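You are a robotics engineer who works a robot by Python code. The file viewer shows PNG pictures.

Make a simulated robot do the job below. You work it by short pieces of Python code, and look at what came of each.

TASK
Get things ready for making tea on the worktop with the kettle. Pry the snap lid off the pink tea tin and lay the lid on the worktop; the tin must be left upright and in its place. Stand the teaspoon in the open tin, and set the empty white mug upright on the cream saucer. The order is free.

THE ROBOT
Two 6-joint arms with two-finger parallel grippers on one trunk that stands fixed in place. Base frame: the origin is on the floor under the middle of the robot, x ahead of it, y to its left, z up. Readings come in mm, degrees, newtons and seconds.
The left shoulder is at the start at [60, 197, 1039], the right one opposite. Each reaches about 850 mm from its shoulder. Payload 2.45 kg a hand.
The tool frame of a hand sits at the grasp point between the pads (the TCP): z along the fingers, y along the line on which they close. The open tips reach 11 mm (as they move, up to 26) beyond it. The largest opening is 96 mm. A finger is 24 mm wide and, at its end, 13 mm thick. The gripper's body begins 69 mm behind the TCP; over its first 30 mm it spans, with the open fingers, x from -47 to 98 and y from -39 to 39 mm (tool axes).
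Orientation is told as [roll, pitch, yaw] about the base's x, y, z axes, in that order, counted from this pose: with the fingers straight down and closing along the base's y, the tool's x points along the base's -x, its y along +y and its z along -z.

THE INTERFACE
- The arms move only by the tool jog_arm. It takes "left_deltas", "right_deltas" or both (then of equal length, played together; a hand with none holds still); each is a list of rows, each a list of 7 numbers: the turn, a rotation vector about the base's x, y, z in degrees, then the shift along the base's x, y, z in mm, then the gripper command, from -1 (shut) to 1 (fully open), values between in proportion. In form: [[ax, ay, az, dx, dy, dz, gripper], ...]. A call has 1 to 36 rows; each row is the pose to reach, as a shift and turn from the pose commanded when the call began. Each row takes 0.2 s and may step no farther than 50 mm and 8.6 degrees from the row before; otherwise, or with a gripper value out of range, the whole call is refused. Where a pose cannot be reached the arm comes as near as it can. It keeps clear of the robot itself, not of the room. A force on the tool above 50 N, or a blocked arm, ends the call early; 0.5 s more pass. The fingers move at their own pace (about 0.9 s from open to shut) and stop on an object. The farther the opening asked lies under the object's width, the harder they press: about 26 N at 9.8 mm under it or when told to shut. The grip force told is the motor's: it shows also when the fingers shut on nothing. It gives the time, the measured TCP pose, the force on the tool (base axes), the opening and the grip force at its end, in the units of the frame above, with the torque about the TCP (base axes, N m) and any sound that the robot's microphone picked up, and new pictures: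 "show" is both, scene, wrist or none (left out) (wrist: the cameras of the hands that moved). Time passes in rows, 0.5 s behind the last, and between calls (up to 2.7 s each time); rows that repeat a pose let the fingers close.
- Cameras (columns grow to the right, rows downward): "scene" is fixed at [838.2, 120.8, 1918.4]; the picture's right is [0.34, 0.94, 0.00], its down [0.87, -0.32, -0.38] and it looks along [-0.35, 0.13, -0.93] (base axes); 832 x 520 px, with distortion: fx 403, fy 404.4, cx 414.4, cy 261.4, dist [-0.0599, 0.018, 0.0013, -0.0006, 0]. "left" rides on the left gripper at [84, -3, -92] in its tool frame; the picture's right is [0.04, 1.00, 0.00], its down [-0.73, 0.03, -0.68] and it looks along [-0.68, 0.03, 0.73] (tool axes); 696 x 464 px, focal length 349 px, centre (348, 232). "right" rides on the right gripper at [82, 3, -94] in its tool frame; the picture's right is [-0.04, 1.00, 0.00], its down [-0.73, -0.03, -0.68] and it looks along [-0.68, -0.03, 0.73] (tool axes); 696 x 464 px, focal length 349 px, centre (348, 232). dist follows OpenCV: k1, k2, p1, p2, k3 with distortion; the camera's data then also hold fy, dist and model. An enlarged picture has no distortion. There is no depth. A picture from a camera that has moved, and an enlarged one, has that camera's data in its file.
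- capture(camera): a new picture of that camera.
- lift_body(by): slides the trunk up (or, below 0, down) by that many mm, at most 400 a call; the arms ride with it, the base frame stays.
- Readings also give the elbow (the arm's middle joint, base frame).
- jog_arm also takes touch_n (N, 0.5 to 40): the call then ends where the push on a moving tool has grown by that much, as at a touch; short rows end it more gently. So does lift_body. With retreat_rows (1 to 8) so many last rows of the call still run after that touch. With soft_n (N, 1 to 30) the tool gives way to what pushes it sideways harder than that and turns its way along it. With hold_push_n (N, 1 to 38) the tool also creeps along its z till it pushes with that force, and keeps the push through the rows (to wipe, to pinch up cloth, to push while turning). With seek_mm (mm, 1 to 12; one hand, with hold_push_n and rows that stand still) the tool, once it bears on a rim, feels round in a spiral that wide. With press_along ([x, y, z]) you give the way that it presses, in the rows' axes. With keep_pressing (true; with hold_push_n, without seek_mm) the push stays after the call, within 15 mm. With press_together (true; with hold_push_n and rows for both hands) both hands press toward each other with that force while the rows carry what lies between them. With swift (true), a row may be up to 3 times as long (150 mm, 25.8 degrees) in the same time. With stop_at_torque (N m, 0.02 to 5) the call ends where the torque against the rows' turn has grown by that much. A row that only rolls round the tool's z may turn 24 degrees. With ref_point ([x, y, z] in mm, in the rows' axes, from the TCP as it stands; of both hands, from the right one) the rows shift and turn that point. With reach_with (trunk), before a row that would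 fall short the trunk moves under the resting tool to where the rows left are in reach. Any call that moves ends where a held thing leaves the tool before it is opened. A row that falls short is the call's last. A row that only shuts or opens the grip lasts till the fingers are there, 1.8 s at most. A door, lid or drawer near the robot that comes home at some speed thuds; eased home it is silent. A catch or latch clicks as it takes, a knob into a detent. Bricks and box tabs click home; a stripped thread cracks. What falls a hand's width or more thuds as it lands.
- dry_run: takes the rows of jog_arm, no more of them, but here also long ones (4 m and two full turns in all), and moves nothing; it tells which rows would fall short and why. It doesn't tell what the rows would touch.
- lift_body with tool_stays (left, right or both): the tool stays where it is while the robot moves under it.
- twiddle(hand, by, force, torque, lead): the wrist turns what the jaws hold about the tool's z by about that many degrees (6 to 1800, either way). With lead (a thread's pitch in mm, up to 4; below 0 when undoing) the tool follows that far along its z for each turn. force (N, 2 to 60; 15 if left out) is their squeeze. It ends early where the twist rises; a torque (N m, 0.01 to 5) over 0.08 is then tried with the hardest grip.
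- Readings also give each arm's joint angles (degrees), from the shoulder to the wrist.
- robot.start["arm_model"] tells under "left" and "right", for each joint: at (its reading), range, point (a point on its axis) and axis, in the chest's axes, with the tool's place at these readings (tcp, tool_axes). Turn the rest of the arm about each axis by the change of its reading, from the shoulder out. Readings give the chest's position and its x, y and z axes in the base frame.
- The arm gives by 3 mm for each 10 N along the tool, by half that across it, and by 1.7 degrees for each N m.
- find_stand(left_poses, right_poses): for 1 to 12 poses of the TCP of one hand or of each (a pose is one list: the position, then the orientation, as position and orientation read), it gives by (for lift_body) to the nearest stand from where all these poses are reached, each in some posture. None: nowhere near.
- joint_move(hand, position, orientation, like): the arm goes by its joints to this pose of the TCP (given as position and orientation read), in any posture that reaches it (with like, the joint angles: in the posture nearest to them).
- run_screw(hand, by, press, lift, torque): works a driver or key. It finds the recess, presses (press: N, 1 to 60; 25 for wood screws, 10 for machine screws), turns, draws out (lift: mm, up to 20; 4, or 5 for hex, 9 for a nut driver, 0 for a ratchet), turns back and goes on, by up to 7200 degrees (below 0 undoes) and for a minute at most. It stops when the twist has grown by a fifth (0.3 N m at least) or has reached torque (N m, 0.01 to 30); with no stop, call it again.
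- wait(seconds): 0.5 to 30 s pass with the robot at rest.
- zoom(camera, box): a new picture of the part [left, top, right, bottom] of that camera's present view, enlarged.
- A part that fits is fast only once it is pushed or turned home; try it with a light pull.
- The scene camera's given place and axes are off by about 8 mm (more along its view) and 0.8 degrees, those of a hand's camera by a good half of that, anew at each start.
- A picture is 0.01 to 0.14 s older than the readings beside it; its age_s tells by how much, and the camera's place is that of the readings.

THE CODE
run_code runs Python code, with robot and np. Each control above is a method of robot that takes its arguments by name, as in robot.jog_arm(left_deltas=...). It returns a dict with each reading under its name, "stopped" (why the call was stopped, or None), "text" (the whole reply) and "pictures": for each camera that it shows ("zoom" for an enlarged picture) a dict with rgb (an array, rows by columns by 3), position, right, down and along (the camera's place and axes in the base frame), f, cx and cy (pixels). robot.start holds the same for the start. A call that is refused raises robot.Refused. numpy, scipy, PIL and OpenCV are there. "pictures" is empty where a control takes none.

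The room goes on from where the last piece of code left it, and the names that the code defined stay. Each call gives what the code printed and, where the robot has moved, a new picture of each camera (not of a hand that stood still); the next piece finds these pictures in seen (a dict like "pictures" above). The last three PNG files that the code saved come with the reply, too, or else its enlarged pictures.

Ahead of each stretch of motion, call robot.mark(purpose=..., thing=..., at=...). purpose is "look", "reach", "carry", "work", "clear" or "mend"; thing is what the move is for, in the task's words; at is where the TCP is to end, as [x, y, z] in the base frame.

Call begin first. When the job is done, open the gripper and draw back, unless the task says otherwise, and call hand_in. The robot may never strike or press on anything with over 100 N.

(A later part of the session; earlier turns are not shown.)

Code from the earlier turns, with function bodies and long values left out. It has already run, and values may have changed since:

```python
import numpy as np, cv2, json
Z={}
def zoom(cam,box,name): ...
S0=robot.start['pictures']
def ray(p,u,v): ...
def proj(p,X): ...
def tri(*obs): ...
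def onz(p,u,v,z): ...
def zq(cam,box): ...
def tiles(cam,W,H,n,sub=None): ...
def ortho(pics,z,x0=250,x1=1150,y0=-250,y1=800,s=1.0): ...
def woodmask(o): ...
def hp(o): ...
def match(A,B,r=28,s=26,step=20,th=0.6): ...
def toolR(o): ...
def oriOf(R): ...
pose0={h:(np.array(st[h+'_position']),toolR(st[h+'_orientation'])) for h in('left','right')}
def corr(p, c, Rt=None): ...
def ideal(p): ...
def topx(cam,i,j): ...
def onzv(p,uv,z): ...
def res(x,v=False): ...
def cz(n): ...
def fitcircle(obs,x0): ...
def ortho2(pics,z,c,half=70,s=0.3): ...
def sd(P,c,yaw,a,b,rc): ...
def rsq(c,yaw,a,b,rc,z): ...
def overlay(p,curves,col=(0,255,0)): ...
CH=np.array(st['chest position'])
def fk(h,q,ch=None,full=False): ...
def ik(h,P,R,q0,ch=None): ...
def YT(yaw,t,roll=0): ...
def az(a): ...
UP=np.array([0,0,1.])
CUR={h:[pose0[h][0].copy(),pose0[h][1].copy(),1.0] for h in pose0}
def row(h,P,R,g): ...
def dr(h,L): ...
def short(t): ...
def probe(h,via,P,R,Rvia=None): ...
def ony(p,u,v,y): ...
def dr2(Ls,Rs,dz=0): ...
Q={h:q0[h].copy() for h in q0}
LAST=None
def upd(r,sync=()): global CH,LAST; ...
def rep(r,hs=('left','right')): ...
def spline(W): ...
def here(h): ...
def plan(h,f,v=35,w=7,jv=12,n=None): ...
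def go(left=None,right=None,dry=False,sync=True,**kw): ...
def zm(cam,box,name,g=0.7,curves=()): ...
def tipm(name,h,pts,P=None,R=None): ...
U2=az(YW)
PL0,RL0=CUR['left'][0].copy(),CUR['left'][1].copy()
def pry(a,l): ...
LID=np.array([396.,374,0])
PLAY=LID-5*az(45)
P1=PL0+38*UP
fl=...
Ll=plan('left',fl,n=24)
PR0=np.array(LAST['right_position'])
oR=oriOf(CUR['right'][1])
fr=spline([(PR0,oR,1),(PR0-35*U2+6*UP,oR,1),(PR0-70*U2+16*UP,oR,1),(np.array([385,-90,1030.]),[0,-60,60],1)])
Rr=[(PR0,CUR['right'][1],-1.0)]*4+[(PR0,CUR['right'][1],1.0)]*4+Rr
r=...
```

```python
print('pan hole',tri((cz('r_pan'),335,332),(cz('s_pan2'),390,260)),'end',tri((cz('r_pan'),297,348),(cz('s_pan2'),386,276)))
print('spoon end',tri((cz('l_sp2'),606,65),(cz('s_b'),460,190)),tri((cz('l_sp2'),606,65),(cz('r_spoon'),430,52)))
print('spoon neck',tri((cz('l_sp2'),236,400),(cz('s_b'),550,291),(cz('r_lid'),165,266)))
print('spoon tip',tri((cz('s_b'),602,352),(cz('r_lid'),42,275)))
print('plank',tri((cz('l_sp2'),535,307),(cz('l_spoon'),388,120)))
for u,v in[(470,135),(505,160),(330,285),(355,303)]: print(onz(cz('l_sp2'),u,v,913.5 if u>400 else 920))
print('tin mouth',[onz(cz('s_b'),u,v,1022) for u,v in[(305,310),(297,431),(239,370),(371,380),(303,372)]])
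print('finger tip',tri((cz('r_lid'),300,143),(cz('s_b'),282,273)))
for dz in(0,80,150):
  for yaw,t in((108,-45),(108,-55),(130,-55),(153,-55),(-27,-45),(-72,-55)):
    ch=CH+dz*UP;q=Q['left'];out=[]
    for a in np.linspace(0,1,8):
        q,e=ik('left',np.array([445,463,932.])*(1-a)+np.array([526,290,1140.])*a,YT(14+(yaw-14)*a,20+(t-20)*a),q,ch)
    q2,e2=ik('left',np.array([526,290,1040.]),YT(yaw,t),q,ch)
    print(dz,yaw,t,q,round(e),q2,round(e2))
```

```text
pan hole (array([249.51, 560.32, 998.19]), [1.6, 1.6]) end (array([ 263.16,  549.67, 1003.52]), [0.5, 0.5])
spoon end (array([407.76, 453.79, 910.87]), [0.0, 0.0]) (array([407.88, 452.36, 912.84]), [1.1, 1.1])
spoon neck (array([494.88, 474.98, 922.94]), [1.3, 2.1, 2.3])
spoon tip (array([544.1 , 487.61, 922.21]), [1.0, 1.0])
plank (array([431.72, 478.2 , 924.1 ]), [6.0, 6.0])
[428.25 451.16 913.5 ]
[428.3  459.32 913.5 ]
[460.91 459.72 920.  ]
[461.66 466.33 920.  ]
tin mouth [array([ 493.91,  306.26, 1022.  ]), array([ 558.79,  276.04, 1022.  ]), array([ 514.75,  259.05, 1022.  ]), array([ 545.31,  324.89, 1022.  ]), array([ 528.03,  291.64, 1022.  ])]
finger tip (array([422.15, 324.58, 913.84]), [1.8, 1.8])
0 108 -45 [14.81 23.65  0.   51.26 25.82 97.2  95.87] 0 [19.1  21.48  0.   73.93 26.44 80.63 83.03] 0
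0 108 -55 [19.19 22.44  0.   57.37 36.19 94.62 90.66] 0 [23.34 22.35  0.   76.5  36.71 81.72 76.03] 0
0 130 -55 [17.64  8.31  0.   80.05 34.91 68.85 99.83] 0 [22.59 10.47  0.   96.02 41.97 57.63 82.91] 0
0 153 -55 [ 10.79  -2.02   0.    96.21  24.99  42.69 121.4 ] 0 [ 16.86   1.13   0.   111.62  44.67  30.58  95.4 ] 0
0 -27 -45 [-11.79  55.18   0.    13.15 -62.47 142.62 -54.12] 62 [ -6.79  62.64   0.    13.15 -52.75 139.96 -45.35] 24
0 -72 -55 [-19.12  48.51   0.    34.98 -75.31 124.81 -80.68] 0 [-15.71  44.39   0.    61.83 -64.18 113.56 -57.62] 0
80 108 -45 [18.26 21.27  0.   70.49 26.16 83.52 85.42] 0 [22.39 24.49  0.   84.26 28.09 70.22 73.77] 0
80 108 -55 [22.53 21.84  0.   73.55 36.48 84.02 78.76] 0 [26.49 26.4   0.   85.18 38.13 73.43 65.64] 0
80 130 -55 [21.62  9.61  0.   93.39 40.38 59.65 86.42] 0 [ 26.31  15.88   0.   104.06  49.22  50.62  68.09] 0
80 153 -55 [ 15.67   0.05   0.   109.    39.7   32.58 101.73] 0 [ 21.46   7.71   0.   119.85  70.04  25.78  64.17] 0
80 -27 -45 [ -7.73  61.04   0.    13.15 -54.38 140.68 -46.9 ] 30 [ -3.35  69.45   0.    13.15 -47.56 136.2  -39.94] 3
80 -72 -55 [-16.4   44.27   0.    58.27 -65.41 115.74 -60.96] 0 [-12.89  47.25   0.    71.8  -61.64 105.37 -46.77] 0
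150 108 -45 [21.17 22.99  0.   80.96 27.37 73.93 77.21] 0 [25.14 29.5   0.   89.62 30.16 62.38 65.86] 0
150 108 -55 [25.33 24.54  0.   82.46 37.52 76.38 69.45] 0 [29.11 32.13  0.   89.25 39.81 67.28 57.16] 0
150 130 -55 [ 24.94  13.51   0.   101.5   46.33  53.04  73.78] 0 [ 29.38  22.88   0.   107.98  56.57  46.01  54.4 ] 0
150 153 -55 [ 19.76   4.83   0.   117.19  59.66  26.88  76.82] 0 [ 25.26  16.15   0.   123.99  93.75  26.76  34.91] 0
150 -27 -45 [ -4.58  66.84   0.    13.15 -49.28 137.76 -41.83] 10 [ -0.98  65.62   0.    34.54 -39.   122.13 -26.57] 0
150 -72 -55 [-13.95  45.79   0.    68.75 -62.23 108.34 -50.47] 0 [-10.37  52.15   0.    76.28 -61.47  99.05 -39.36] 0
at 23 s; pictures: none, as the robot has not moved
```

```python
ZT=910.
SE=np.array([407.6,453.5,0]);SY=13.8;SD=az(SY);SN=az(SY+90);TG=27
PS=SE+39*SD+939.6*UP
q=Q['left']
for a in np.linspace(0,1,8):
    q,e=ik('left',PS*(1-a)+np.array([526,290,1140.])*a,YT(14+(-117-14)*a,TG+(-45-TG)*a),q);print(q)
for P,R in(([526,290,1020],YT(-117,-45)),([700,-42,1040],YT(-177,-55)),([767,-38,975],YT(-177,-55))):
    q,e=ik('left',np.array(P,float),R,q);print(q,e)
P,R,_=CUR['left'];o=oriOf(R)
print(dr('left',[(PS+30*UP,YT(SY,TG),-.5),([470,400,1100],YT(-30,0),-1),([526,290,1140],YT(-117,-45),-1),([526,290,1020],YT(-117,-45),-1),([480,200,1100],YT(-117,-45),1),([700,-42,1040],YT(-177,-55),1),([767,-38,975],YT(-177,-55),1)]))
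robot.mark(purpose='clear',thing='lid on the worktop',at=[float(v) for v in P+30*UP])
r=go([(P,R,1.0)])
robot.mark(purpose='reach',thing='teaspoon',at=[float(v) for v in PS])
L=plan('left',spline([here('left'),(P+26*UP,o,1),(P+[12,20,50],[0,-6,38],0.5),(PS+[-8,-12,42],[0,-TG+3,SY+4],-0.5),(PS+8*UP,[0,-TG,SY],-0.5)]),n=12)
r=go(L)
zm('left',[240,70,460,330],'l_sp3')
```

```text
[ 29.71   3.65   0.   109.8  -15.29  31.27  -9.89]
[ 24.8    8.2    0.    95.48 -11.3   53.7  -27.58]
[ 17.66  14.55   0.    81.41 -15.35  73.4  -39.09]
[  9.36  20.86   0.    69.65 -22.8   88.8  -50.64]
[  0.66  25.29   0.    62.7  -32.66  98.2  -63.25]
[ -7.85  26.34   0.    62.73 -43.53 100.43 -75.44]
[-15.64  23.78   0.    69.24 -53.9   96.28 -85.28]
[-22.08  18.49   0.    79.46 -63.46  87.38 -92.47]
[-16.79  20.22   0.    99.95 -68.31  73.6  -74.05] 1.8262811323457096e-05
[ -33.63   49.12    0.     64.4   -68.09   44.51 -111.3 ] 4.609157269951641e-05
[ -27.98   63.85    0.     46.2   -64.47   41.09 -119.1 ] 2.8999118469373696e-05
left hand would fall short: row 6 (row 6: joint 5 at its end (1 is at the shoulder); short by 276.0 mm and 253.0 degrees; another posture of the arm reaches the last pose; with reach_with the robot looks for a place from which the rows are in reach)
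t 23.4 stopped None chest 956.1 {}
left [393.0, 368.2, 929.4] [-0.1, -0.2, 44.8] F [0.2, -0.4, 0.3] M [-0.02, 0.01, -0.02] w 95.8 gf 0.0 q [15.8, 6.2, 0.0, 108.6, -21.9, 61.1, 39.1]
t 26.2 stopped None chest 956.2 {}
left [447.2, 462.6, 945.6] [-0.1, -26.9, 13.7] F [1.1, 0.2, -0.3] M [-0.01, -0.03, 0.01] w 25.3 gf 0.0 q [29.5, 3.2, 0.0, 108.6, -14.6, 33.0, -10.7]
at 26 s; pictures: scene, left, l_sp3.png
```

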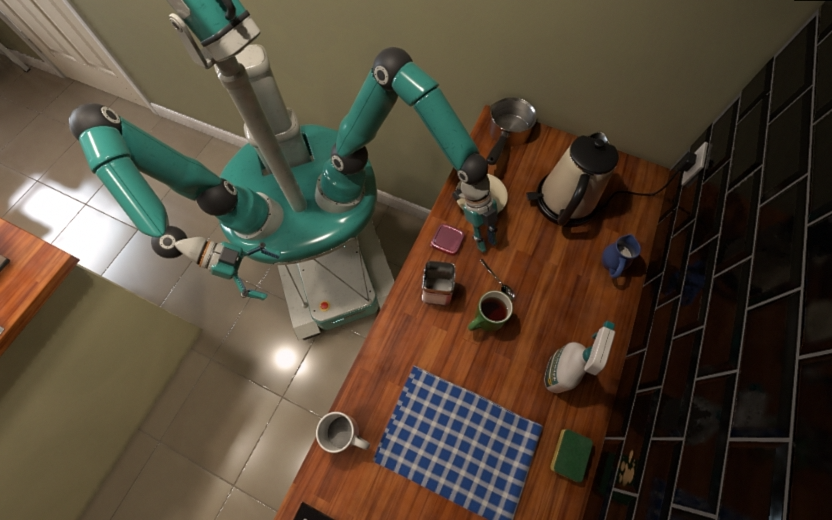

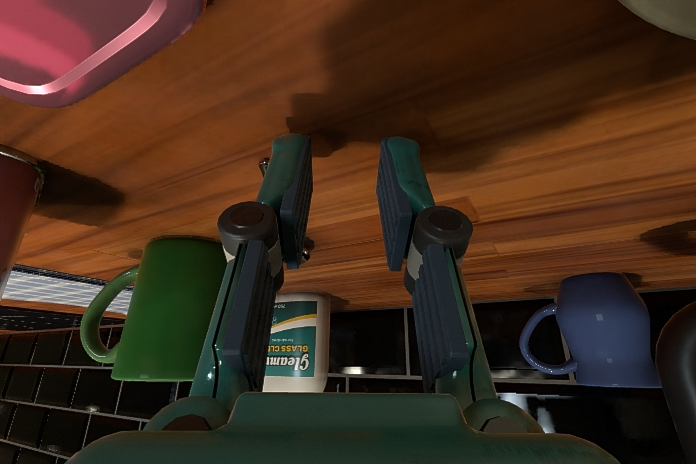

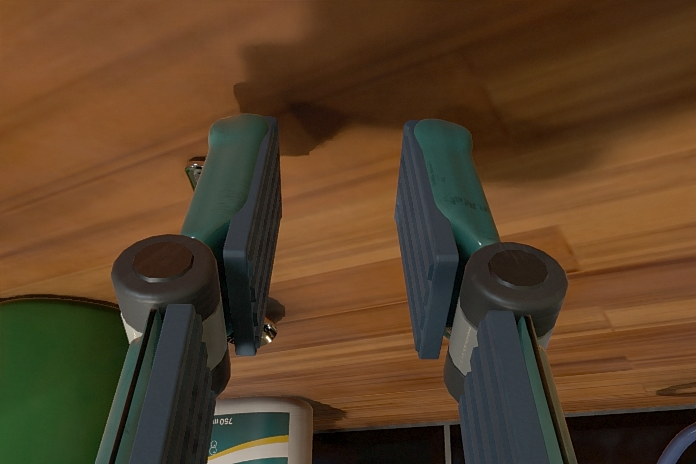

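```python
print(r['text'])
for P,R,g in L:
    print(P,oriOf(R),round(g,2),min((P+R@[sx*12,0,26])[2] for sx in(1,-1)).round(1))
zm('scene',[440,220,550,335],'s_c');zm('right',[380,70,520,140],'r_sp4');zm('left',[230,130,340,280],'l_sp4')
```

```text
t: 26.2
left_position: [447.2, 462.6, 945.6]
left_orientation: [-0.1, -26.9, 13.7]
left_wrist_force: [1.1, 0.2, -0.3]
left_moment: [-0.01, -0.03, 0.01]
left_gripper_width: 25.3
left_finger_force: 0.0
left_joint angles: [29.5, 3.2, 0.0, 108.6, -14.6, 33.0, -10.7]
left_elbow: [104.4, 334.3, 1259.6]
right_position: [384.7, -87.6, 1027.3]
right_orientation: [-0.6, -59.8, 60.3]
right_wrist_force: [0.1, 0.3, 1.0]
right_moment: [0.02, 0.01, -0.01]
right_gripper_width: 96.1
right_finger_force: 0.0
right_joint angles: [-2.3, -9.6, 0.0, 137.1, 59.6, 36.3, -108.0]
right_elbow: [39.7, -310.0, 1275.5]
left joints allow a turn about the tool's z of: [160.0, -180.0]
trunk travel left (down, up): [-433.0, 157.0]
chest position: [-0.3, 0.6, 956.2]
chest axes: [[1.0, 0.0, -0.0004], [0.0, 1.0, -0.0001], [0.0004, 0.0001, 1.0]]
[393.08 368.35 937.83] [-0.14 -0.2  44.8 ] 1.0 911.8
[393.77 369.57 954.58] [-0.2 -0.2 44.8] 1.0 928.5
[399.4  378.83 973.69] [-0.09 -2.66 41.9 ] 0.78 947.2
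[405.8  389.62 980.29] [-0.   -5.95 38.06] 0.5 953.2
[411.85 400.9  980.78] [-0.   -9.29 34.29] 0.27 953.2
[417.53 412.17 981.11] [  0.   -12.69  30.55] 0.04 953.1
[423.12 423.47 981.34] [ -0.   -16.09  26.82] -0.16 953.0
[428.79 434.84 981.5 ] [  0.   -19.48  23.08] -0.35 953.0
[434.88 446.36 981.59] [  0.   -22.8   19.27] -0.48 953.0
[441.41 457.02 971.84] [  0.   -25.61  15.73] -0.5 943.2
[444.21 461.11 955.74] [  0.   -26.62  14.37] -0.5 927.1
[445.47 462.8  947.6 ] [  0.  -27.   13.8] -0.5 919.0
at 26 s; pictures: s_c.png, r_sp4.png, l_sp4.png
```

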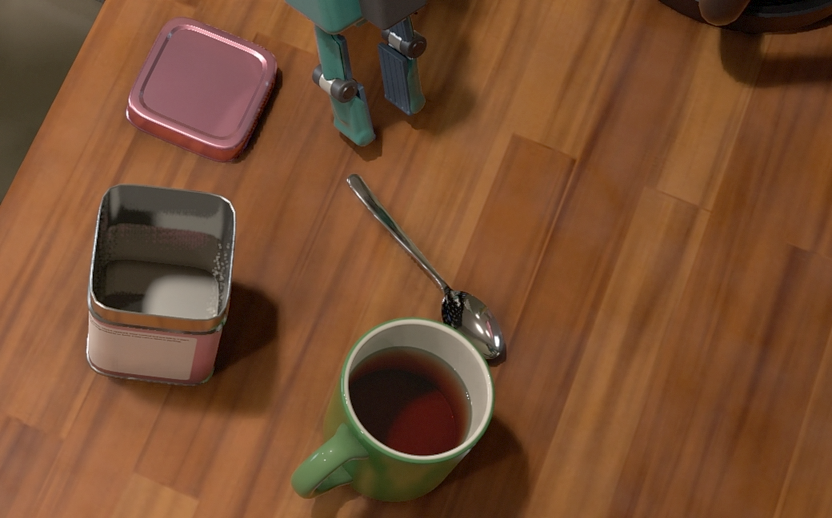

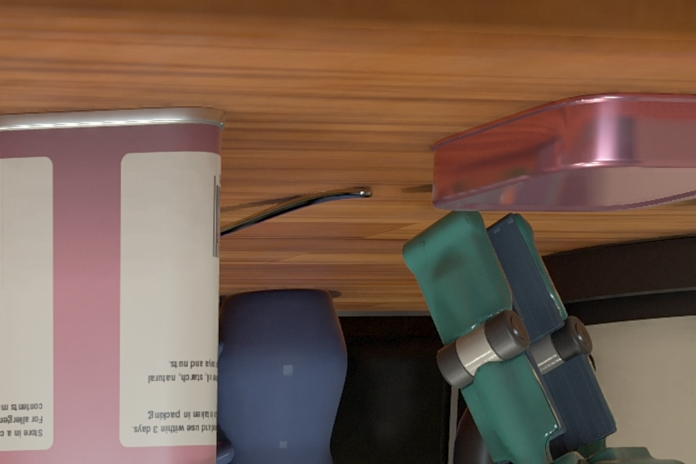

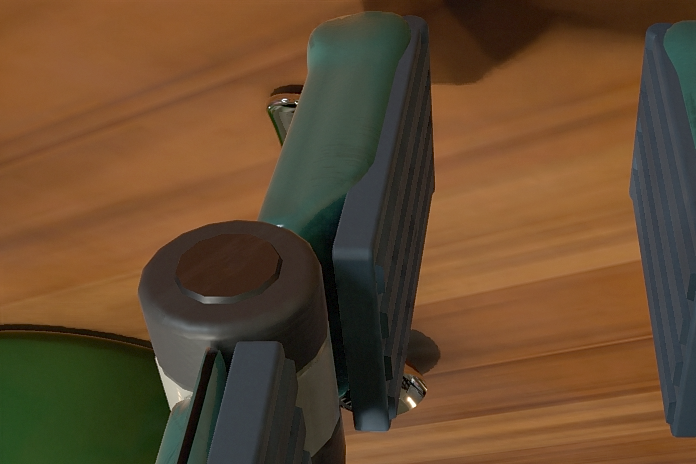

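```python
print(tri((cz('s_c'),351,177),(cz('r_sp4'),371,192),(cz('l_sp4'),292,97)))
e=onz(cz('s_c'),351,177,911);n=onz(cz('s_c'),447,290,922);t=onz(cz('s_c'),497,357,921)
print(e,n,t,np.degrees(np.arctan2(*(n-e)[1::-1])),np.degrees(np.arctan2(*(t-e)[1::-1])))
print('before',onz(cz('s_b'),460,190,911),onz(cz('s_b'),550,291,922),onz(cz('s_b'),602,352,921))
print('green',[onz(cz('s_c'),u,v,1004) for u,v in[(418,391)]])
```

```text
(array([482.85, 436.96, 912.21]), [1.3, 1.7, 1.2])
[483.82 437.   911.  ] [572.65 456.87 922.  ] [619.36 466.74 921.  ] 12.60705629607783 12.375468269887755
before [407.81 453.75 911.  ] [496.7  474.47 922.  ] [544.72 487.59 921.  ]
green [array([ 639.84,  391.5 , 1004.  ])]
at 26 s; pictures: none, as the robot has not moved
```

```python
SE=np.array([483.4,437.0,0]);SY=13.1;SD=az(SY);SN=az(SY+90)
PS=SE+39*SD+939.6*UP
robot.mark(purpose='reach',thing='teaspoon',at=[float(v) for v in PS])
P=CUR['left'][0]
L=plan('left',spline([here('left'),(P+[14,-12,13],[0,-TG,SY],-.5),(PS-18*SD+19*UP,[0,-TG,SY],-0.5),(PS+8*UP,[0,-TG,SY],-0.5)]),n=7)
r=go(L)
zm('left',[240,70,460,330],'l_sp5');zm('scene',[450,220,540,300],'s_d')
```

```text
t 27.9 stopped None chest 956.2 {}
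left [519.7, 447.2, 948.5] [0.0, -26.8, 13.4] F [0.8, 0.1, 0.7] M [-0.01, -0.02, -0.01] w 25.3 gf 0.0 q [22.2, 13.1, 0.0, 96.5, -20.0, 37.3, -1.2]
at 28 s; pictures: scene, left, l_sp5.png, s_d.png
```

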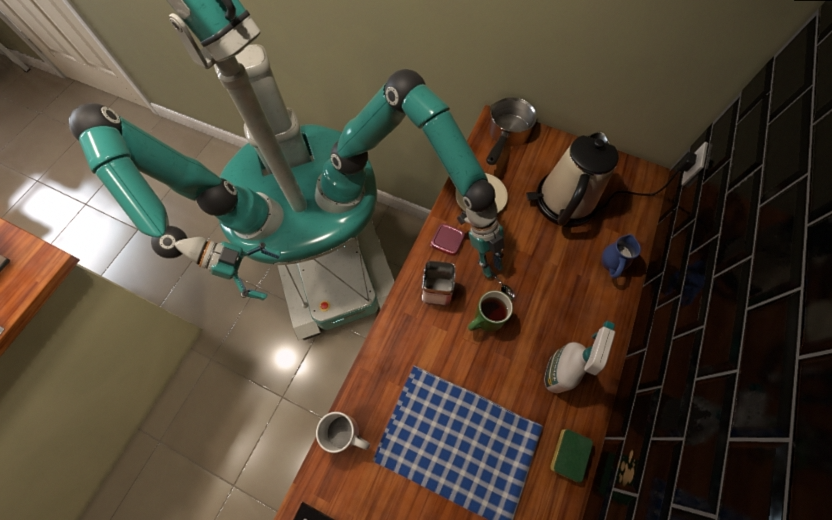

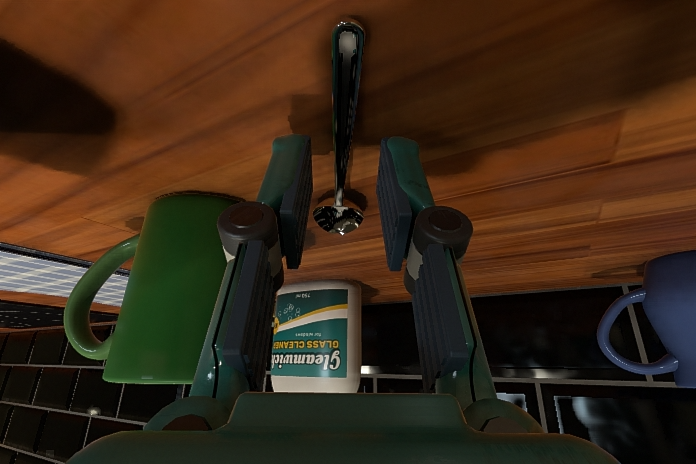

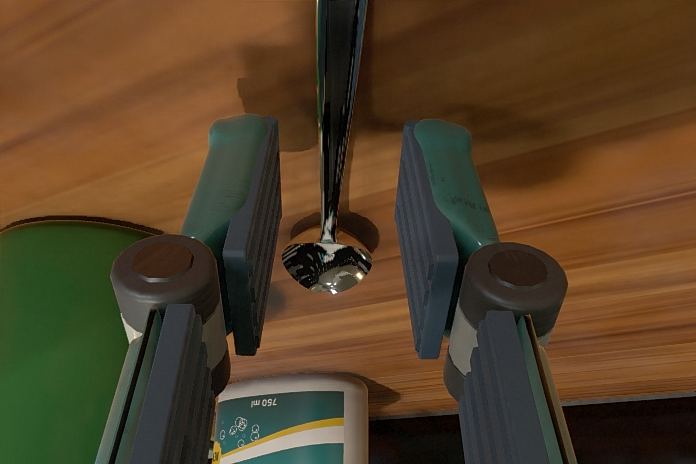

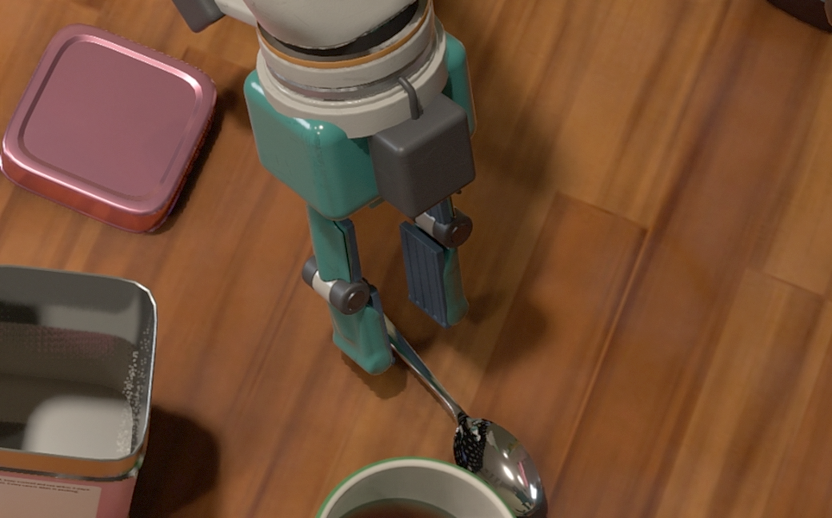

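```python
P,R,_=CUR['left']
r=go([(P-d*UP+min(d/6,1)*(2*SD-0.5*SN),R,-0.5) for d in(3.5,6,7.5,8.7,9.7,10.7,11.7,12.7)],touch_n=2.5)
P,R,_=CUR['left']
r=go([(P,R,-1.0)])
zm('left',[240,0,460,260],'l_sp6');zm('right',[380,70,520,140],'r_sp6')
```

```text
t 30.1 stopped stopped in row 8 (left hand): the force on the tool changed by as much as was asked; the commanded pose now lies on the row's line, as far along as the tool got chest 956.1 {}
left [522.6, 446.2, 938.9] [0.0, -26.9, 13.4] F [0.3, 0.8, 0.8] M [0.05, 0.03, -0.01] w 20.8 gf 0.2 q [22.5, 14.0, 0.0, 97.1, -20.6, 35.7, -0.6]
t 30.8 stopped None chest 956.1 {}
left [523.1, 446.1, 938.4] [0.0, -26.8, 13.4] F [0.0, 0.3, -0.5] M [0.0, 0.03, 0.01] w 7.6 gf 26.0 q [22.4, 14.1, 0.0, 97.0, -20.6, 35.8, -0.6]
at 31 s; pictures: scene, left, l_sp6.png, r_sp6.png
```

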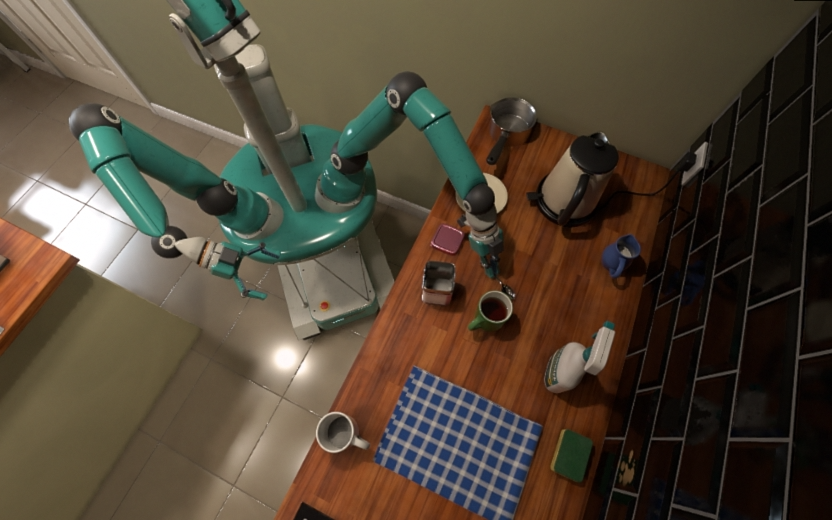

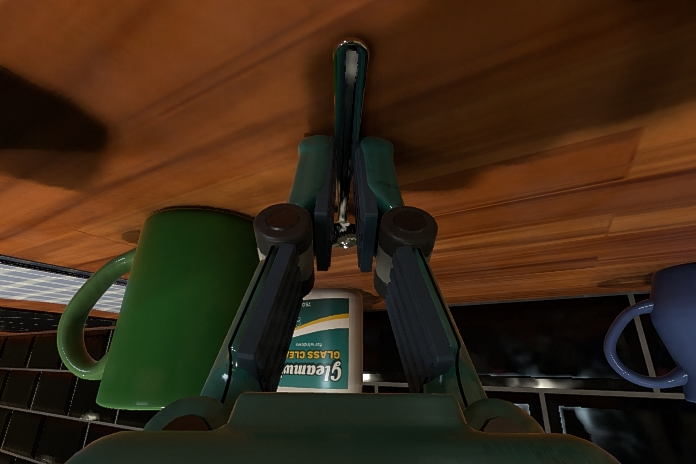

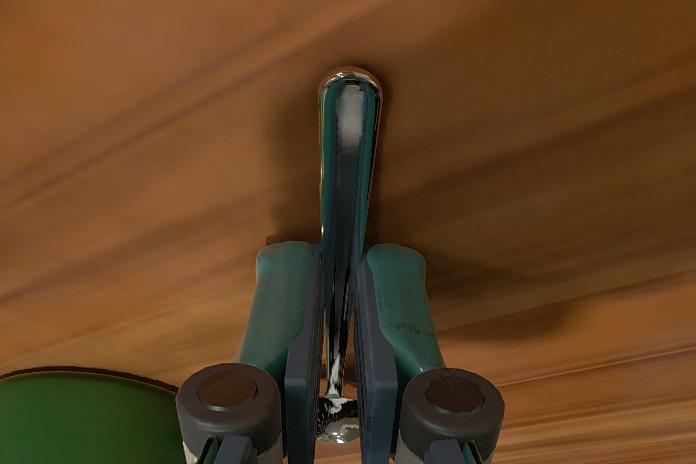

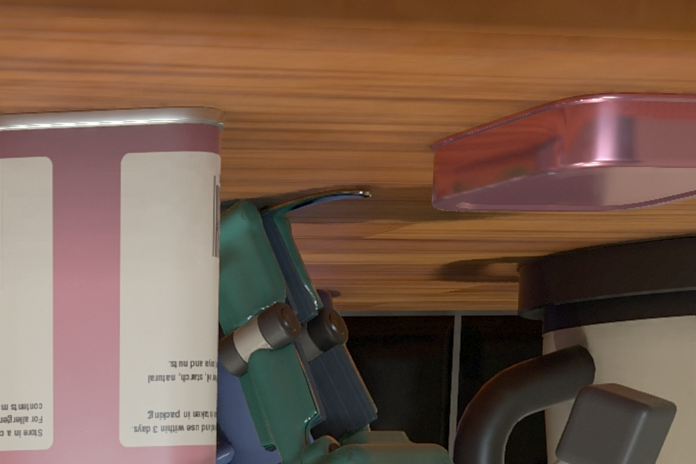

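```python
P,R,_=CUR['left']
SP={k:R.T@(SE+s_*SD+z*UP-P) for k,s_,z in(('end',0,912),('h',25,912),('bowl',117,910.5),('tip',139.5,921.5))}
print(SP)
TINC=np.array([526.5,290.8,0]);YI=-116.5;E=az(YI);RI=YT(YI,-45)
PIN=TINC+7*E+912*UP-RI@SP['tip'];print(PIN)
for k,v in list(SP.items())+[('c+',[12,0,26]),('c-',[-12,0,26]),('f',[-12,0,-18]),('kn',[-18,0,-30]),('box',[-47,0,-69])]:
    X=PIN+RI@np.array(v);print(k,round((X-TINC)@E,1),round((X-TINC)@az(YI+90),1),X[2].round(1))
PUP=PIN+122*UP
f=spline([here('left'),(P+35*UP,[0,-26.8,13.4],-1),(P+[-6,-10,120],[0,-20,0],-1),(np.array([512,370,1145.]),[0,10,-52],-1),(PUP+[-2,12,22],[0,41,-109],-1),(PUP,[0,45,YI],-1)])
L=plan('left',f,v=32,w=7)
for Pp,Rp,g in L:
    X=Pp+Rp@SP['tip'];print(Pp,oriOf(Rp),'tip',X,'d green',np.linalg.norm(X[:2]-[640,392]).round(),'d tin',np.linalg.norm((X-TINC)[:2]).round())
print(len(L),go(L+[(PIN,RI,-1)],dry=True))
```

```text
{'end': array([48.26,  0.35,  5.2 ]), 'h': array([25.94,  0.22, 16.47]), 'bowl': array([-55.5 ,  -0.26,  59.29]), 'tip': array([-80.54,  -0.38,  59.62])}
[ 530.32  297.61 1011.11]
end -45.6 0.7 1041.6
h -37.8 0.6 1017.8
bowl -10.5 0.1 929.9
tip 7.0 -0.0 912.0
c+ -34.7 0.4 1001.2
c- -17.7 0.4 984.2
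f 13.4 0.4 1015.3
kn 26.1 0.4 1019.6
box 74.2 0.4 1026.7
[523.1  446.1  948.81] [ -0.  -26.8  13.4] tip [619.27 468.62 931.91] d green 79.0 d tin 201.0
[523.1  446.1  969.63] [ -0.  -26.8  13.4] tip [619.27 468.62 952.73] d green 79.0 d tin 201.0
[ 522.17  445.01 1000.83] [  0.   -26.01  11.81] tip [618.69 464.81 982.57] d green 76.0 d tin 197.0
[ 519.56  441.41 1031.47] [  0.   -23.48   6.78] tip [ 616.55  452.55 1008.89] d green 65.0 d tin 185.0
[ 517.26  436.67 1055.99] [  0.   -20.36   0.68] tip [ 613.51  437.44 1028.11] d green 53.0 d tin 171.0
[ 516.05  430.74 1074.98] [  0.  -17.1  -5.3] tip [ 610.13  421.62 1041.69] d green 42.0 d tin 155.0
[ 515.09  423.55 1090.29] [ -0.   -13.72 -11.24] tip [ 605.62  405.17 1051.47] d green 37.0 d tin 139.0
[ 514.28  415.82 1103.19] [ -0.   -10.28 -17.14] tip [ 600.06  388.97 1058.9 ] d green 40.0 d tin 123.0
[ 513.61  407.92 1114.11] [  0.    -6.85 -22.96] tip [ 593.64  373.6  1064.53] d green 50.0 d tin 107.0
[ 513.25  403.   1120.05] [  0.    -4.73 -26.57] tip [ 589.27  364.56 1067.28] d green 58.0 d tin 97.0
[ 512.97  398.7  1124.76] [  0.    -2.88 -29.72] tip [ 585.24  357.01 1069.26] d green 65.0 d tin 89.0
[ 512.54  390.73 1132.37] [  0.     0.58 -35.61] tip [ 577.3   343.88 1071.94] d green 79.0 d tin 73.0
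[ 512.23  382.95 1138.43] [ -0.     4.02 -41.52] tip [ 569.01  332.18 1073.32] d green 93.0 d tin 59.0
[ 512.05  375.47 1142.84] [  0.     7.42 -47.44] tip [ 560.57  322.05 1073.32] d green 106.0 d tin 46.0
[ 512.03  368.42 1145.47] [ -0.    10.77 -53.37] tip [ 552.28  313.64 1071.85] d green 118.0 d tin 34.0
[ 512.66  361.9  1147.29] [  0.    14.09 -59.34] tip [ 544.76  306.99 1069.86] d green 128.0 d tin 24.0
[ 513.87  355.74 1148.86] [  0.    17.39 -65.33] tip [ 538.17  301.92 1067.9 ] d green 136.0 d tin 16.0
[ 515.47  349.77 1150.24] [  0.    20.67 -71.33] tip [ 532.49  298.19 1066.03] d green 143.0 d tin 10.0
[ 517.24  344.15 1151.4 ] [  0.    23.79 -77.06] tip [ 527.99  295.67 1064.36] d green 148.0 d tin 5.0
[ 518.49  340.5  1152.08] [  0.    25.81 -80.79] tip [ 525.56  294.48 1063.35] d green 150.0 d tin 4.0
[ 520.49  334.87 1153.01] [  0.    28.89 -86.48] tip [ 522.67  293.21 1061.91] d green 153.0 d tin 5.0
[ 522.68  328.76 1153.85] [  0.    32.13 -92.5 ] tip [ 520.71  292.32 1060.53] d green 155.0 d tin 6.0
[ 524.87  322.36 1154.53] [ -0.    35.37 -98.52] tip [ 519.88  291.6  1059.29] d green 157.0 d tin 7.0
[ 526.96  315.43 1154.98] [   0.     38.6  -104.52] tip [ 520.13  290.59 1058.14] d green 157.0 d tin 6.0
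[ 528.74  307.35 1153.89] [  -0.     41.84 -110.56] tip [ 521.28  288.54 1055.75] d green 157.0 d tin 6.0
[ 529.8   301.05 1141.49] [   0.     43.95 -114.52] tip [ 522.56  286.1  1042.67] d green 158.0 d tin 6.0
[ 530.32  297.61 1133.11] [   0.    45.  -116.5] tip [ 523.38  284.54 1034.  ] d green 159.0 d tin 7.0
27 left hand would fall short: row 12, 13, 14, 15, 16, 17, 18, 19, 20 (row 12: joint 5 at its end (1 is at the shoulder); short by 12.0 mm and 7.0 degrees; another posture of the arm reaches the last pose; with reach_with the robot looks for a place from which the rows are in reach)
at 31 s; pictures: scene
```

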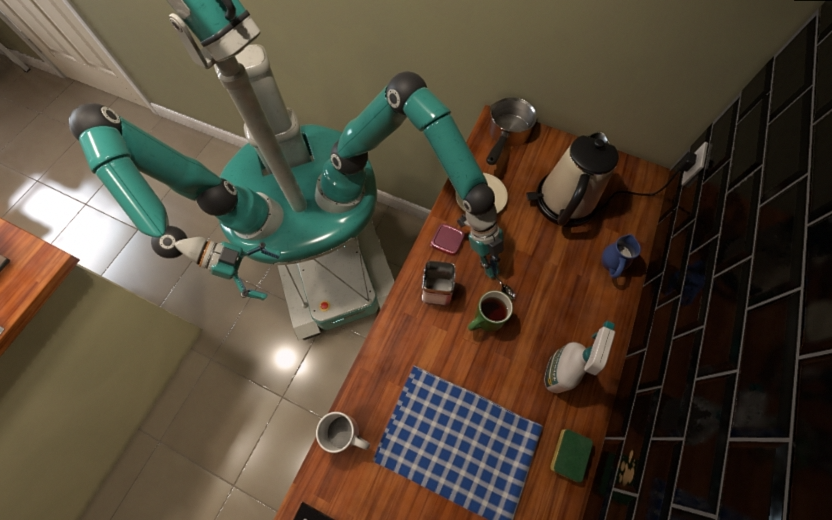

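```python
def handpts(w):
    pts=[]
    for sy in(1,-1):
        for z in np.linspace(-22,26,13):
            for x in(-12,0,12): pts+=[[x,sy*(w/2+14),z],[x,sy*w/2,z]]
        for a in np.radians(np.arange(0,360,20)):
            for x in(-18,-9,18): pts.append([x,sy*(w/2+16)+10*np.cos(a),-29+10*np.sin(a)])
        for k in np.linspace(0,1,8):
            pts+=[[-12,sy*((w/2+16)*(1-k)+30*k+d),-29-44*k] for d in(-12,8)]
        pts+=[[-47,sy*17,-69],[-25,sy*39,-69]]
    return np.array(pts,float)
def tinclear(X):
    d=np.array([sd(x,TINC[:2],63.5,36.5,36.5,13) for x in X]);h=np.maximum(X[:,2]-1022.5,0)
    dd=np.where(h>0,np.hypot(np.abs(d),h),-d)-1
    return dd.min()
HP=handpts(19);SPP=np.array([SP['h']*(1-a)+SP['end']*a for a in np.linspace(-.6,1,9)])
for gap in(0,4,8,12,16):
    best=[]
    for t in(35,38,41,44,47,50,53):
        Ri=YT(YI,-t);b=[]
        for e0 in range(-6,31,2):
            Pi=TINC+e0*E+(912+gap)*UP-Ri@SP['tip']
            b.append((round(min(tinclear(Pi+HP@Ri.T),tinclear(Pi+SPP@Ri.T)),1),e0))
        best.append((t,)+tuple(map(float,max(b))))
    print(gap,best)
```

```text
0 [(35, -4.1, 30.0), (38, -2.1, 24.0), (41, -2.1, 18.0), (44, -1.9, 12.0), (47, -1.6, 4.0), (50, -35.5, -6.0), (53, -41.0, -6.0)]
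4 [(35, -1.7, 30.0), (38, -0.3, 24.0), (41, -0.2, 18.0), (44, -0.2, 12.0), (47, -0.7, 4.0), (50, -0.8, -2.0), (53, -41.0, -6.0)]
8 [(35, 0.7, 30.0), (38, 1.4, 26.0), (41, 1.5, 20.0), (44, 1.4, 12.0), (47, 0.7, 6.0), (50, 0.1, 0.0), (53, -0.2, -4.0)]
12 [(35, 1.9, 30.0), (38, 4.3, 26.0), (41, 4.2, 20.0), (44, 3.8, 14.0), (47, 3.3, 8.0), (50, 2.6, 20.0), (53, 1.9, -4.0)]
16 [(35, 3.5, 30.0), (38, 7.3, 28.0), (41, 7.3, 22.0), (44, 7.2, 16.0), (47, 6.6, 10.0), (50, 5.7, 4.0), (53, 4.6, -2.0)]
at 31 s; pictures: none, as the robot has not moved
```

```python
def handpts(w):
    pts=[]
    for sy in(1,-1):
        for z in np.linspace(-22,26,13):
            for x in(-12,0,12): pts+=[[x,sy*(w/2+13.5),z],[x,sy*w/2,z]]
        for a in np.radians(np.arange(0,360,20)):
            for x in(-17,-9,17): pts.append([x,sy*(w/2+13.5)+8.5*np.cos(a),-28+8.5*np.sin(a)])
        for k in np.linspace(0,1,8):
            pts+=[[-12,sy*((w/2+13.5)*(1-k)+28*k+d),-29-44*k] for d in(-12,7)]
        pts+=[[-47,sy*17,-69],[-25,sy*39,-69]]
    return np.array(pts,float)
HP=handpts(18)
for gap in(4,7,10):
    best=[]
    for t in(41,44,47):
        Ri=YT(YI,-t);b=[]
        for e0 in range(0,26):
            Pi=TINC+e0*E+(912+gap)*UP-Ri@SP['tip']
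            b.append((round(min(tinclear(Pi+HP@Ri.T),tinclear(Pi+SPP@Ri.T)),1),e0))
        best.append((t,)+tuple(map(float,max(b))))
    print(gap,best)
TI=46;RI=YT(YI,-TI);PIN=TINC+10*E+921*UP-RI@SP['tip'];PUP=PIN+115*UP
P=CUR['left'][0]
f=spline([here('left'),(P+35*UP,[0,-26.8,13.4],-1),(P+[-20,-22,110],[0,-22,-5],-1),(np.array([480,345,1108.]),[0,0,-72],-1),(PUP+[-14,4,16],[0,36,-112],-1),(PUP,[0,TI,YI],-1)])
L=plan('left',f,v=32,w=7)
for Pp,Rp,g in L:
    X=Pp+Rp@SP['tip'];print(Pp,oriOf(Rp),'tip',X,(Pp+Rp@SP['bowl'])[2].round(),'d green',np.linalg.norm(X[:2]-[640,392]).round(),'d tin',np.linalg.norm((X-TINC)[:2]).round())
print(len(L),plan.qs[:,5].max(),go(L+[(PIN,RI,-1)],dry=True))
```

```text
4 [(41, 1.8, 21.0), (44, 2.4, 14.0), (47, 2.1, 8.0)]
7 [(41, 3.5, 21.0), (44, 3.5, 15.0), (47, 3.5, 8.0)]
10 [(41, 5.2, 22.0), (44, 5.3, 15.0), (47, 4.9, 9.0)]
[523.1  446.1  948.97] [ -0.  -26.8  13.4] tip [619.27 468.62 932.07] 921.0 d green 79.0 d tin 201.0
[523.1  446.1  970.08] [ -0.  -26.8  13.4] tip [619.27 468.62 953.18] 942.0 d green 79.0 d tin 201.0
[ 519.63  442.98 1001.27] [  0.   -26.15  10.8 ] tip [616.53 461.07 983.25] 973.0 d green 73.0 d tin 193.0
[ 511.69  435.13 1026.41] [  0.   -24.47   4.24] tip [ 609.45  441.99 1005.51] 995.0 d green 59.0 d tin 172.0
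[ 505.    427.1  1043.25] [  0.   -22.69  -2.48] tip [ 602.19  422.51 1019.32] 1010.0 d green 49.0 d tin 152.0
[ 500.55  419.17 1055.43] [  0.   -20.87  -9.15] tip [ 595.75  403.46 1028.42] 1020.0 d green 46.0 d tin 132.0
[ 496.9   411.25 1064.06] [  0.   -19.09 -15.84] tip [ 588.77  384.78 1034.05] 1026.0 d green 52.0 d tin 113.0
[ 493.65  403.34 1070.8 ] [  0.   -17.29 -22.55] tip [ 580.89  366.7  1037.82] 1031.0 d green 64.0 d tin 93.0
[ 490.74  395.46 1076.44] [  0.   -15.45 -29.23] tip [ 572.16  349.46 1040.43] 1034.0 d green 80.0 d tin 74.0
[ 488.12  387.61 1081.41] [  0.   -13.53 -35.89] tip [ 562.64  333.22 1042.29] 1037.0 d green 97.0 d tin 56.0
[ 485.79  379.8  1085.99] [  0.   -11.51 -42.52] tip [ 552.47  318.14 1043.64] 1039.0 d green 115.0 d tin 38.0
[ 483.78  372.04 1090.4 ] [  0.    -9.37 -49.11] tip [ 541.86  304.37 1044.68] 1041.0 d green 132.0 d tin 20.0
[ 482.12  364.33 1094.83] [  0.    -7.06 -55.65] tip [ 531.04  292.07 1045.57] 1043.0 d green 148.0 d tin 5.0
[ 480.86  356.71 1099.51] [  0.    -4.54 -62.11] tip [ 520.29  281.39 1046.46] 1045.0 d green 163.0 d tin 11.0
[ 480.13  349.21 1104.68] [  0.    -1.76 -68.45] tip [ 510.02  272.5  1047.56] 1047.0 d green 177.0 d tin 25.0
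[ 480.19  341.9  1110.69] [  0.     1.41 -74.6 ] tip [ 500.82  265.59 1049.1 ] 1050.0 d green 188.0 d tin 36.0
[ 481.87  334.74 1117.44] [  0.     5.05 -80.49] tip [ 493.87  260.73 1050.96] 1053.0 d green 196.0 d tin 44.0
[ 484.85  327.79 1124.45] [  0.     9.07 -86.15] tip [ 489.18  257.79 1052.89] 1057.0 d green 202.0 d tin 50.0
[ 488.81  321.11 1131.37] [  0.    13.39 -91.57] tip [ 486.66  256.59 1054.72] 1061.0 d green 205.0 d tin 53.0
[ 493.55  314.75 1137.88] [  0.    17.99 -96.75] tip [ 486.33  257.01 1056.3 ] 1064.0 d green 205.0 d tin 52.0
[ 498.95  308.82 1143.67] [   0.     22.87 -101.67] tip [ 488.24  258.91 1057.44] 1067.0 d green 202.0 d tin 50.0
[ 504.92  303.45 1148.3 ] [   0.     28.06 -106.28] tip [ 492.49  262.25 1057.8 ] 1070.0 d green 196.0 d tin 44.0
[ 511.4   298.9  1151.04] [   0.     33.59 -110.45] tip [ 499.12  267.08 1056.82] 1071.0 d green 188.0 d tin 36.0
[ 518.82  295.57 1148.26] [   0.     39.57 -113.92] tip [ 508.69  273.69 1050.99] 1067.0 d green 177.0 d tin 25.0
[ 524.99  293.98 1139.99] [   0.     43.83 -115.72] tip [ 517.34  278.99 1041.2 ] 1059.0 d green 167.0 d tin 15.0
[ 528.21  293.37 1135.35] [   0.    46.  -116.5] tip [ 522.04  281.85 1036.  ] 1054.0 d green 161.0 d tin 10.0
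26 105.13794747894894 every row is in reach
at 31 s; pictures: scene
```

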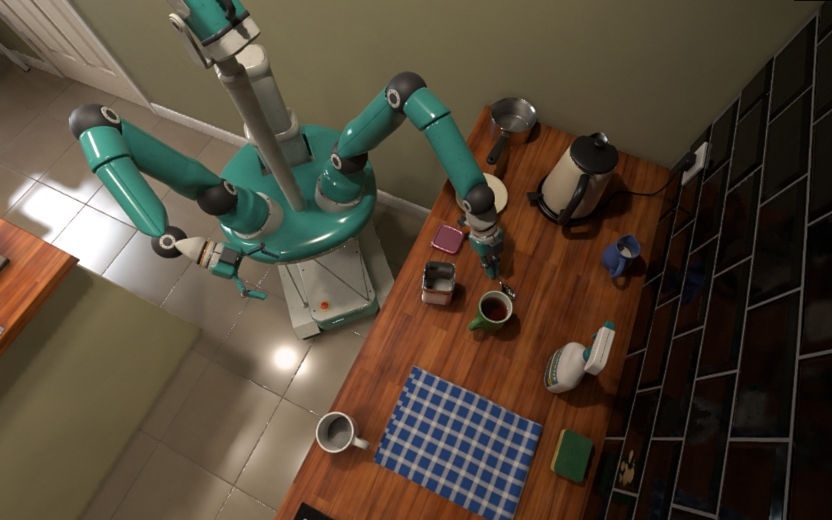

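```python
f=spline([here('left'),(P+40*UP,[0,-26.8,13.4],-1),(P+[-20,-18,138],[0,-23,-4],-1),(np.array([485,355,1130.]),[0,-2,-72],-1),(PUP+[-8,12,22],[0,36,-112],-1),(PUP+4*UP,[0,TI,YI],-1)])
L=plan('left',f,v=32,w=7.3)
print([int((Pp+Rp@SP['tip'])[2]) for Pp,Rp,g in L],plan.qs[:,5].max())
t=go(L,dry=True);print(len(L),t)
if 'every row' in t:
    robot.mark(purpose='carry',thing='teaspoon, into the open tin',at=[float(v) for v in PIN])
    r=go(L)
    zm('left',[200,20,500,330],'l_e');zm('right',[330,130,470,290],'r_e');zm('scene',[385,215,485,325],'s_e')
```

```text
[932, 953, 984, 1013, 1039, 1054, 1062, 1066, 1069, 1071, 1072, 1073, 1073, 1073, 1073, 1073, 1072, 1071, 1070, 1068, 1067, 1065, 1063, 1057, 1046, 1039] 111.09854915156303
26 every row is in reach
t 36.6 stopped None chest 956.2 {}
left [527.4, 292.7, 1139.4] [-0.3, 45.6, -116.6] F [-0.8, 0.4, 0.0] M [-0.01, 0.02, 0.03] w 7.6 gf 25.7 q [-21.8, 18.5, 0.0, 79.4, -64.0, 87.7, -92.3]
at 37 s; pictures: scene, left, l_e.png, r_e.png, s_e.png
```

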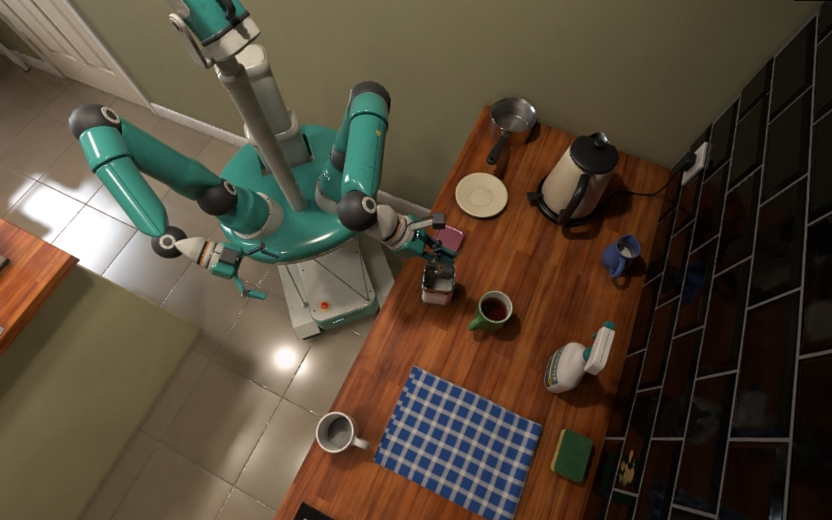

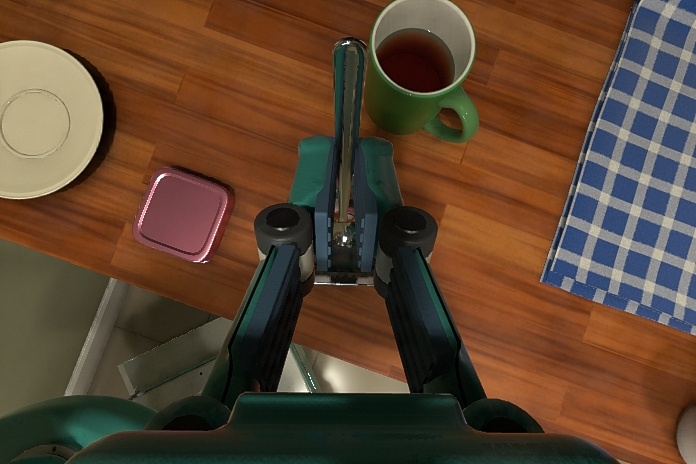

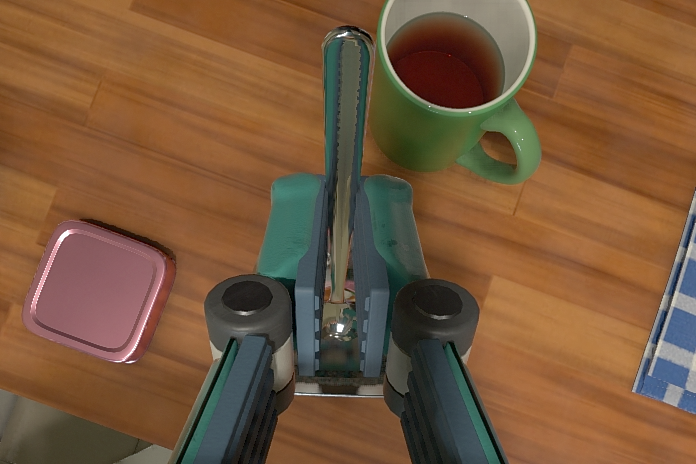

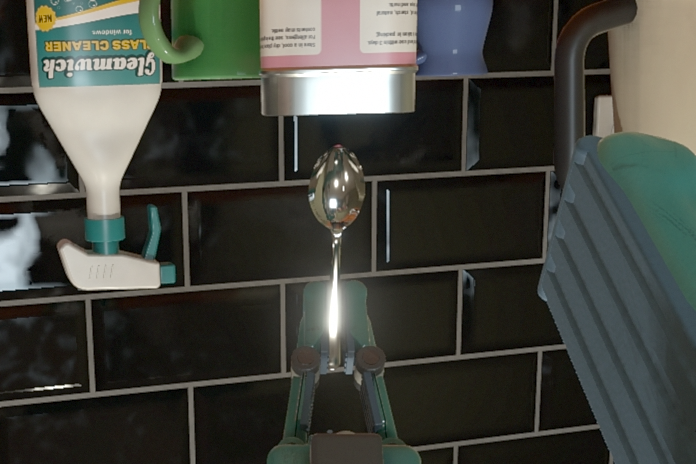

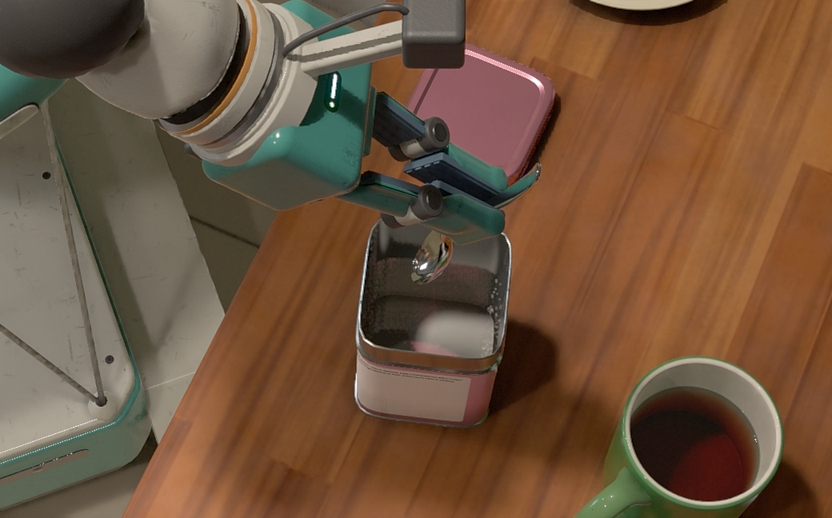

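```python
X=onz(cz('l_e'),340,394,1022.5);print('near rim e',(X-TINC)@E)
X,e=tri((cz('r_e'),339,145),(cz('s_e'),420,282));print('tip',X,e,CUR['left'][0]+CUR['left'][1]@SP['tip'])
for u,v in((262,115),(415,112)):
    o,d=ray(cz('r_e'),u,v);X=o+d*((TINC+22*E-o)@E)/(d@E);print('side',(X-TINC)@az(YI+90),X[2])
zm('left',[0,30,180,210],'l_sau',curves=[np.array([[304.5,515.5,0]+rr*az(a)+z*UP for a in range(0,360,10)]) for rr,z in((75,928),(34,915))])
```

```text
near rim e 30.919878656831244
tip [ 524.88  284.14 1039.39] [3.7, 3.7] [ 520.62  280.71 1040.15]
side 36.094979010897 1024.3997637503912
side -36.940169161883176 1024.7417057065925
at 37 s; pictures: l_sau.png
```

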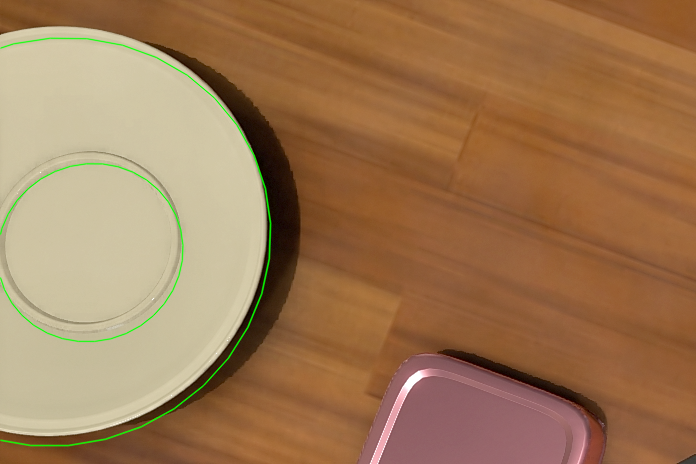

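```python
P,R,_=CUR['left']
pads=[np.array([P+R@[x,sy*yy,z] for x,z in((12,25),(-12,25),(-12,-20),(12,-20))]) for sy in(1,-1) for yy in(3.8,)]
spn=np.array([P+R@SP[k] for k in('end','h','bowl','tip')])
rim=rsq(TINC[:2],63.5,36.5,36.5,13,1023.5)
zm('scene',[405,230,475,300],'s_f',curves=pads+[spn,rim]);zm('left',[270,120,430,310],'l_f',curves=pads+[rim])
print(Z['l_f']['position'],Z['l_f']['along'],R.T@(Z['l_f']['position']-P),R.T@Z['l_f']['along'],pose0['left'][1].T@(S0['left']['position']-pose0['left'][0]),pose0['left'][1].T@S0['left']['along'])
```

```text
[ 521.9  288.2 1264.9] [ 0.04  0.03 -1.  ] [ 85.13  -3.39 -92.43] [-0.68  0.03  0.73] [ 82.6   -3.46 -92.69] [-0.68  0.03  0.73]
at 37 s; pictures: s_f.png, l_f.png
```

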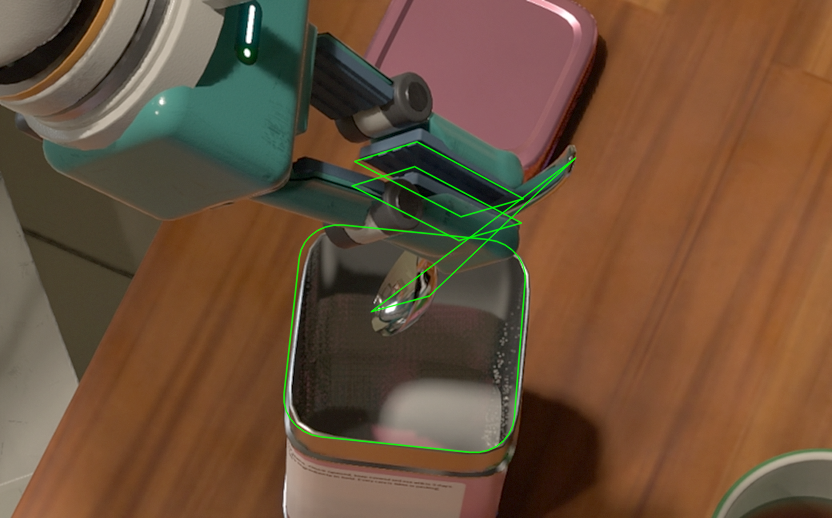

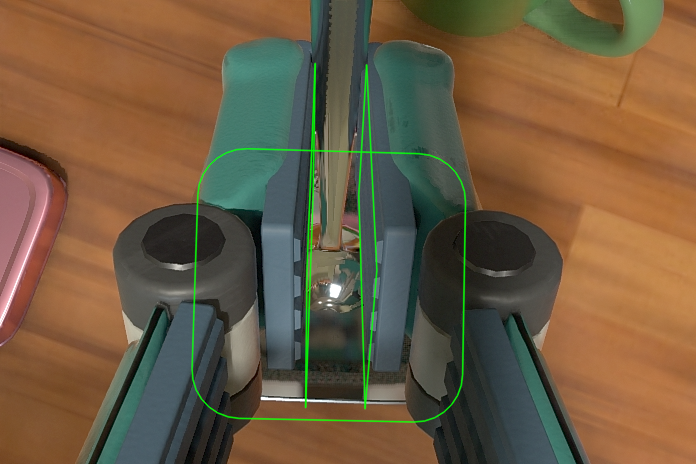

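```python
L=plan('left',spline([here('left'),(PIN+16*UP,[0,TI,YI],-1)]),v=20)
r=go(L)
P,R,_=CUR['left']
pads=[np.array([P+R@[x,sy*yy,z] for x,z in((12,25),(-12,25),(-12,-20),(12,-20))]) for sy in(1,-1) for yy in(3.8,)]
zm('scene',[400,240,480,310],'s_g');zm('left',[200,20,500,350],'l_g',curves=[rim]);zm('right',[350,120,450,220],'r_g')
```

```text
t 38.7 stopped None chest 956.2 {}
left [527.7, 294.0, 1037.6] [0.0, 46.0, -116.7] F [-0.3, 0.7, -0.2] M [-0.01, 0.02, -0.01] w 7.6 gf 25.9 q [-17.4, 19.4, 0.0, 97.8, -68.3, 75.7, -76.2]
at 39 s; pictures: scene, left, s_g.png, l_g.png, r_g.png
```

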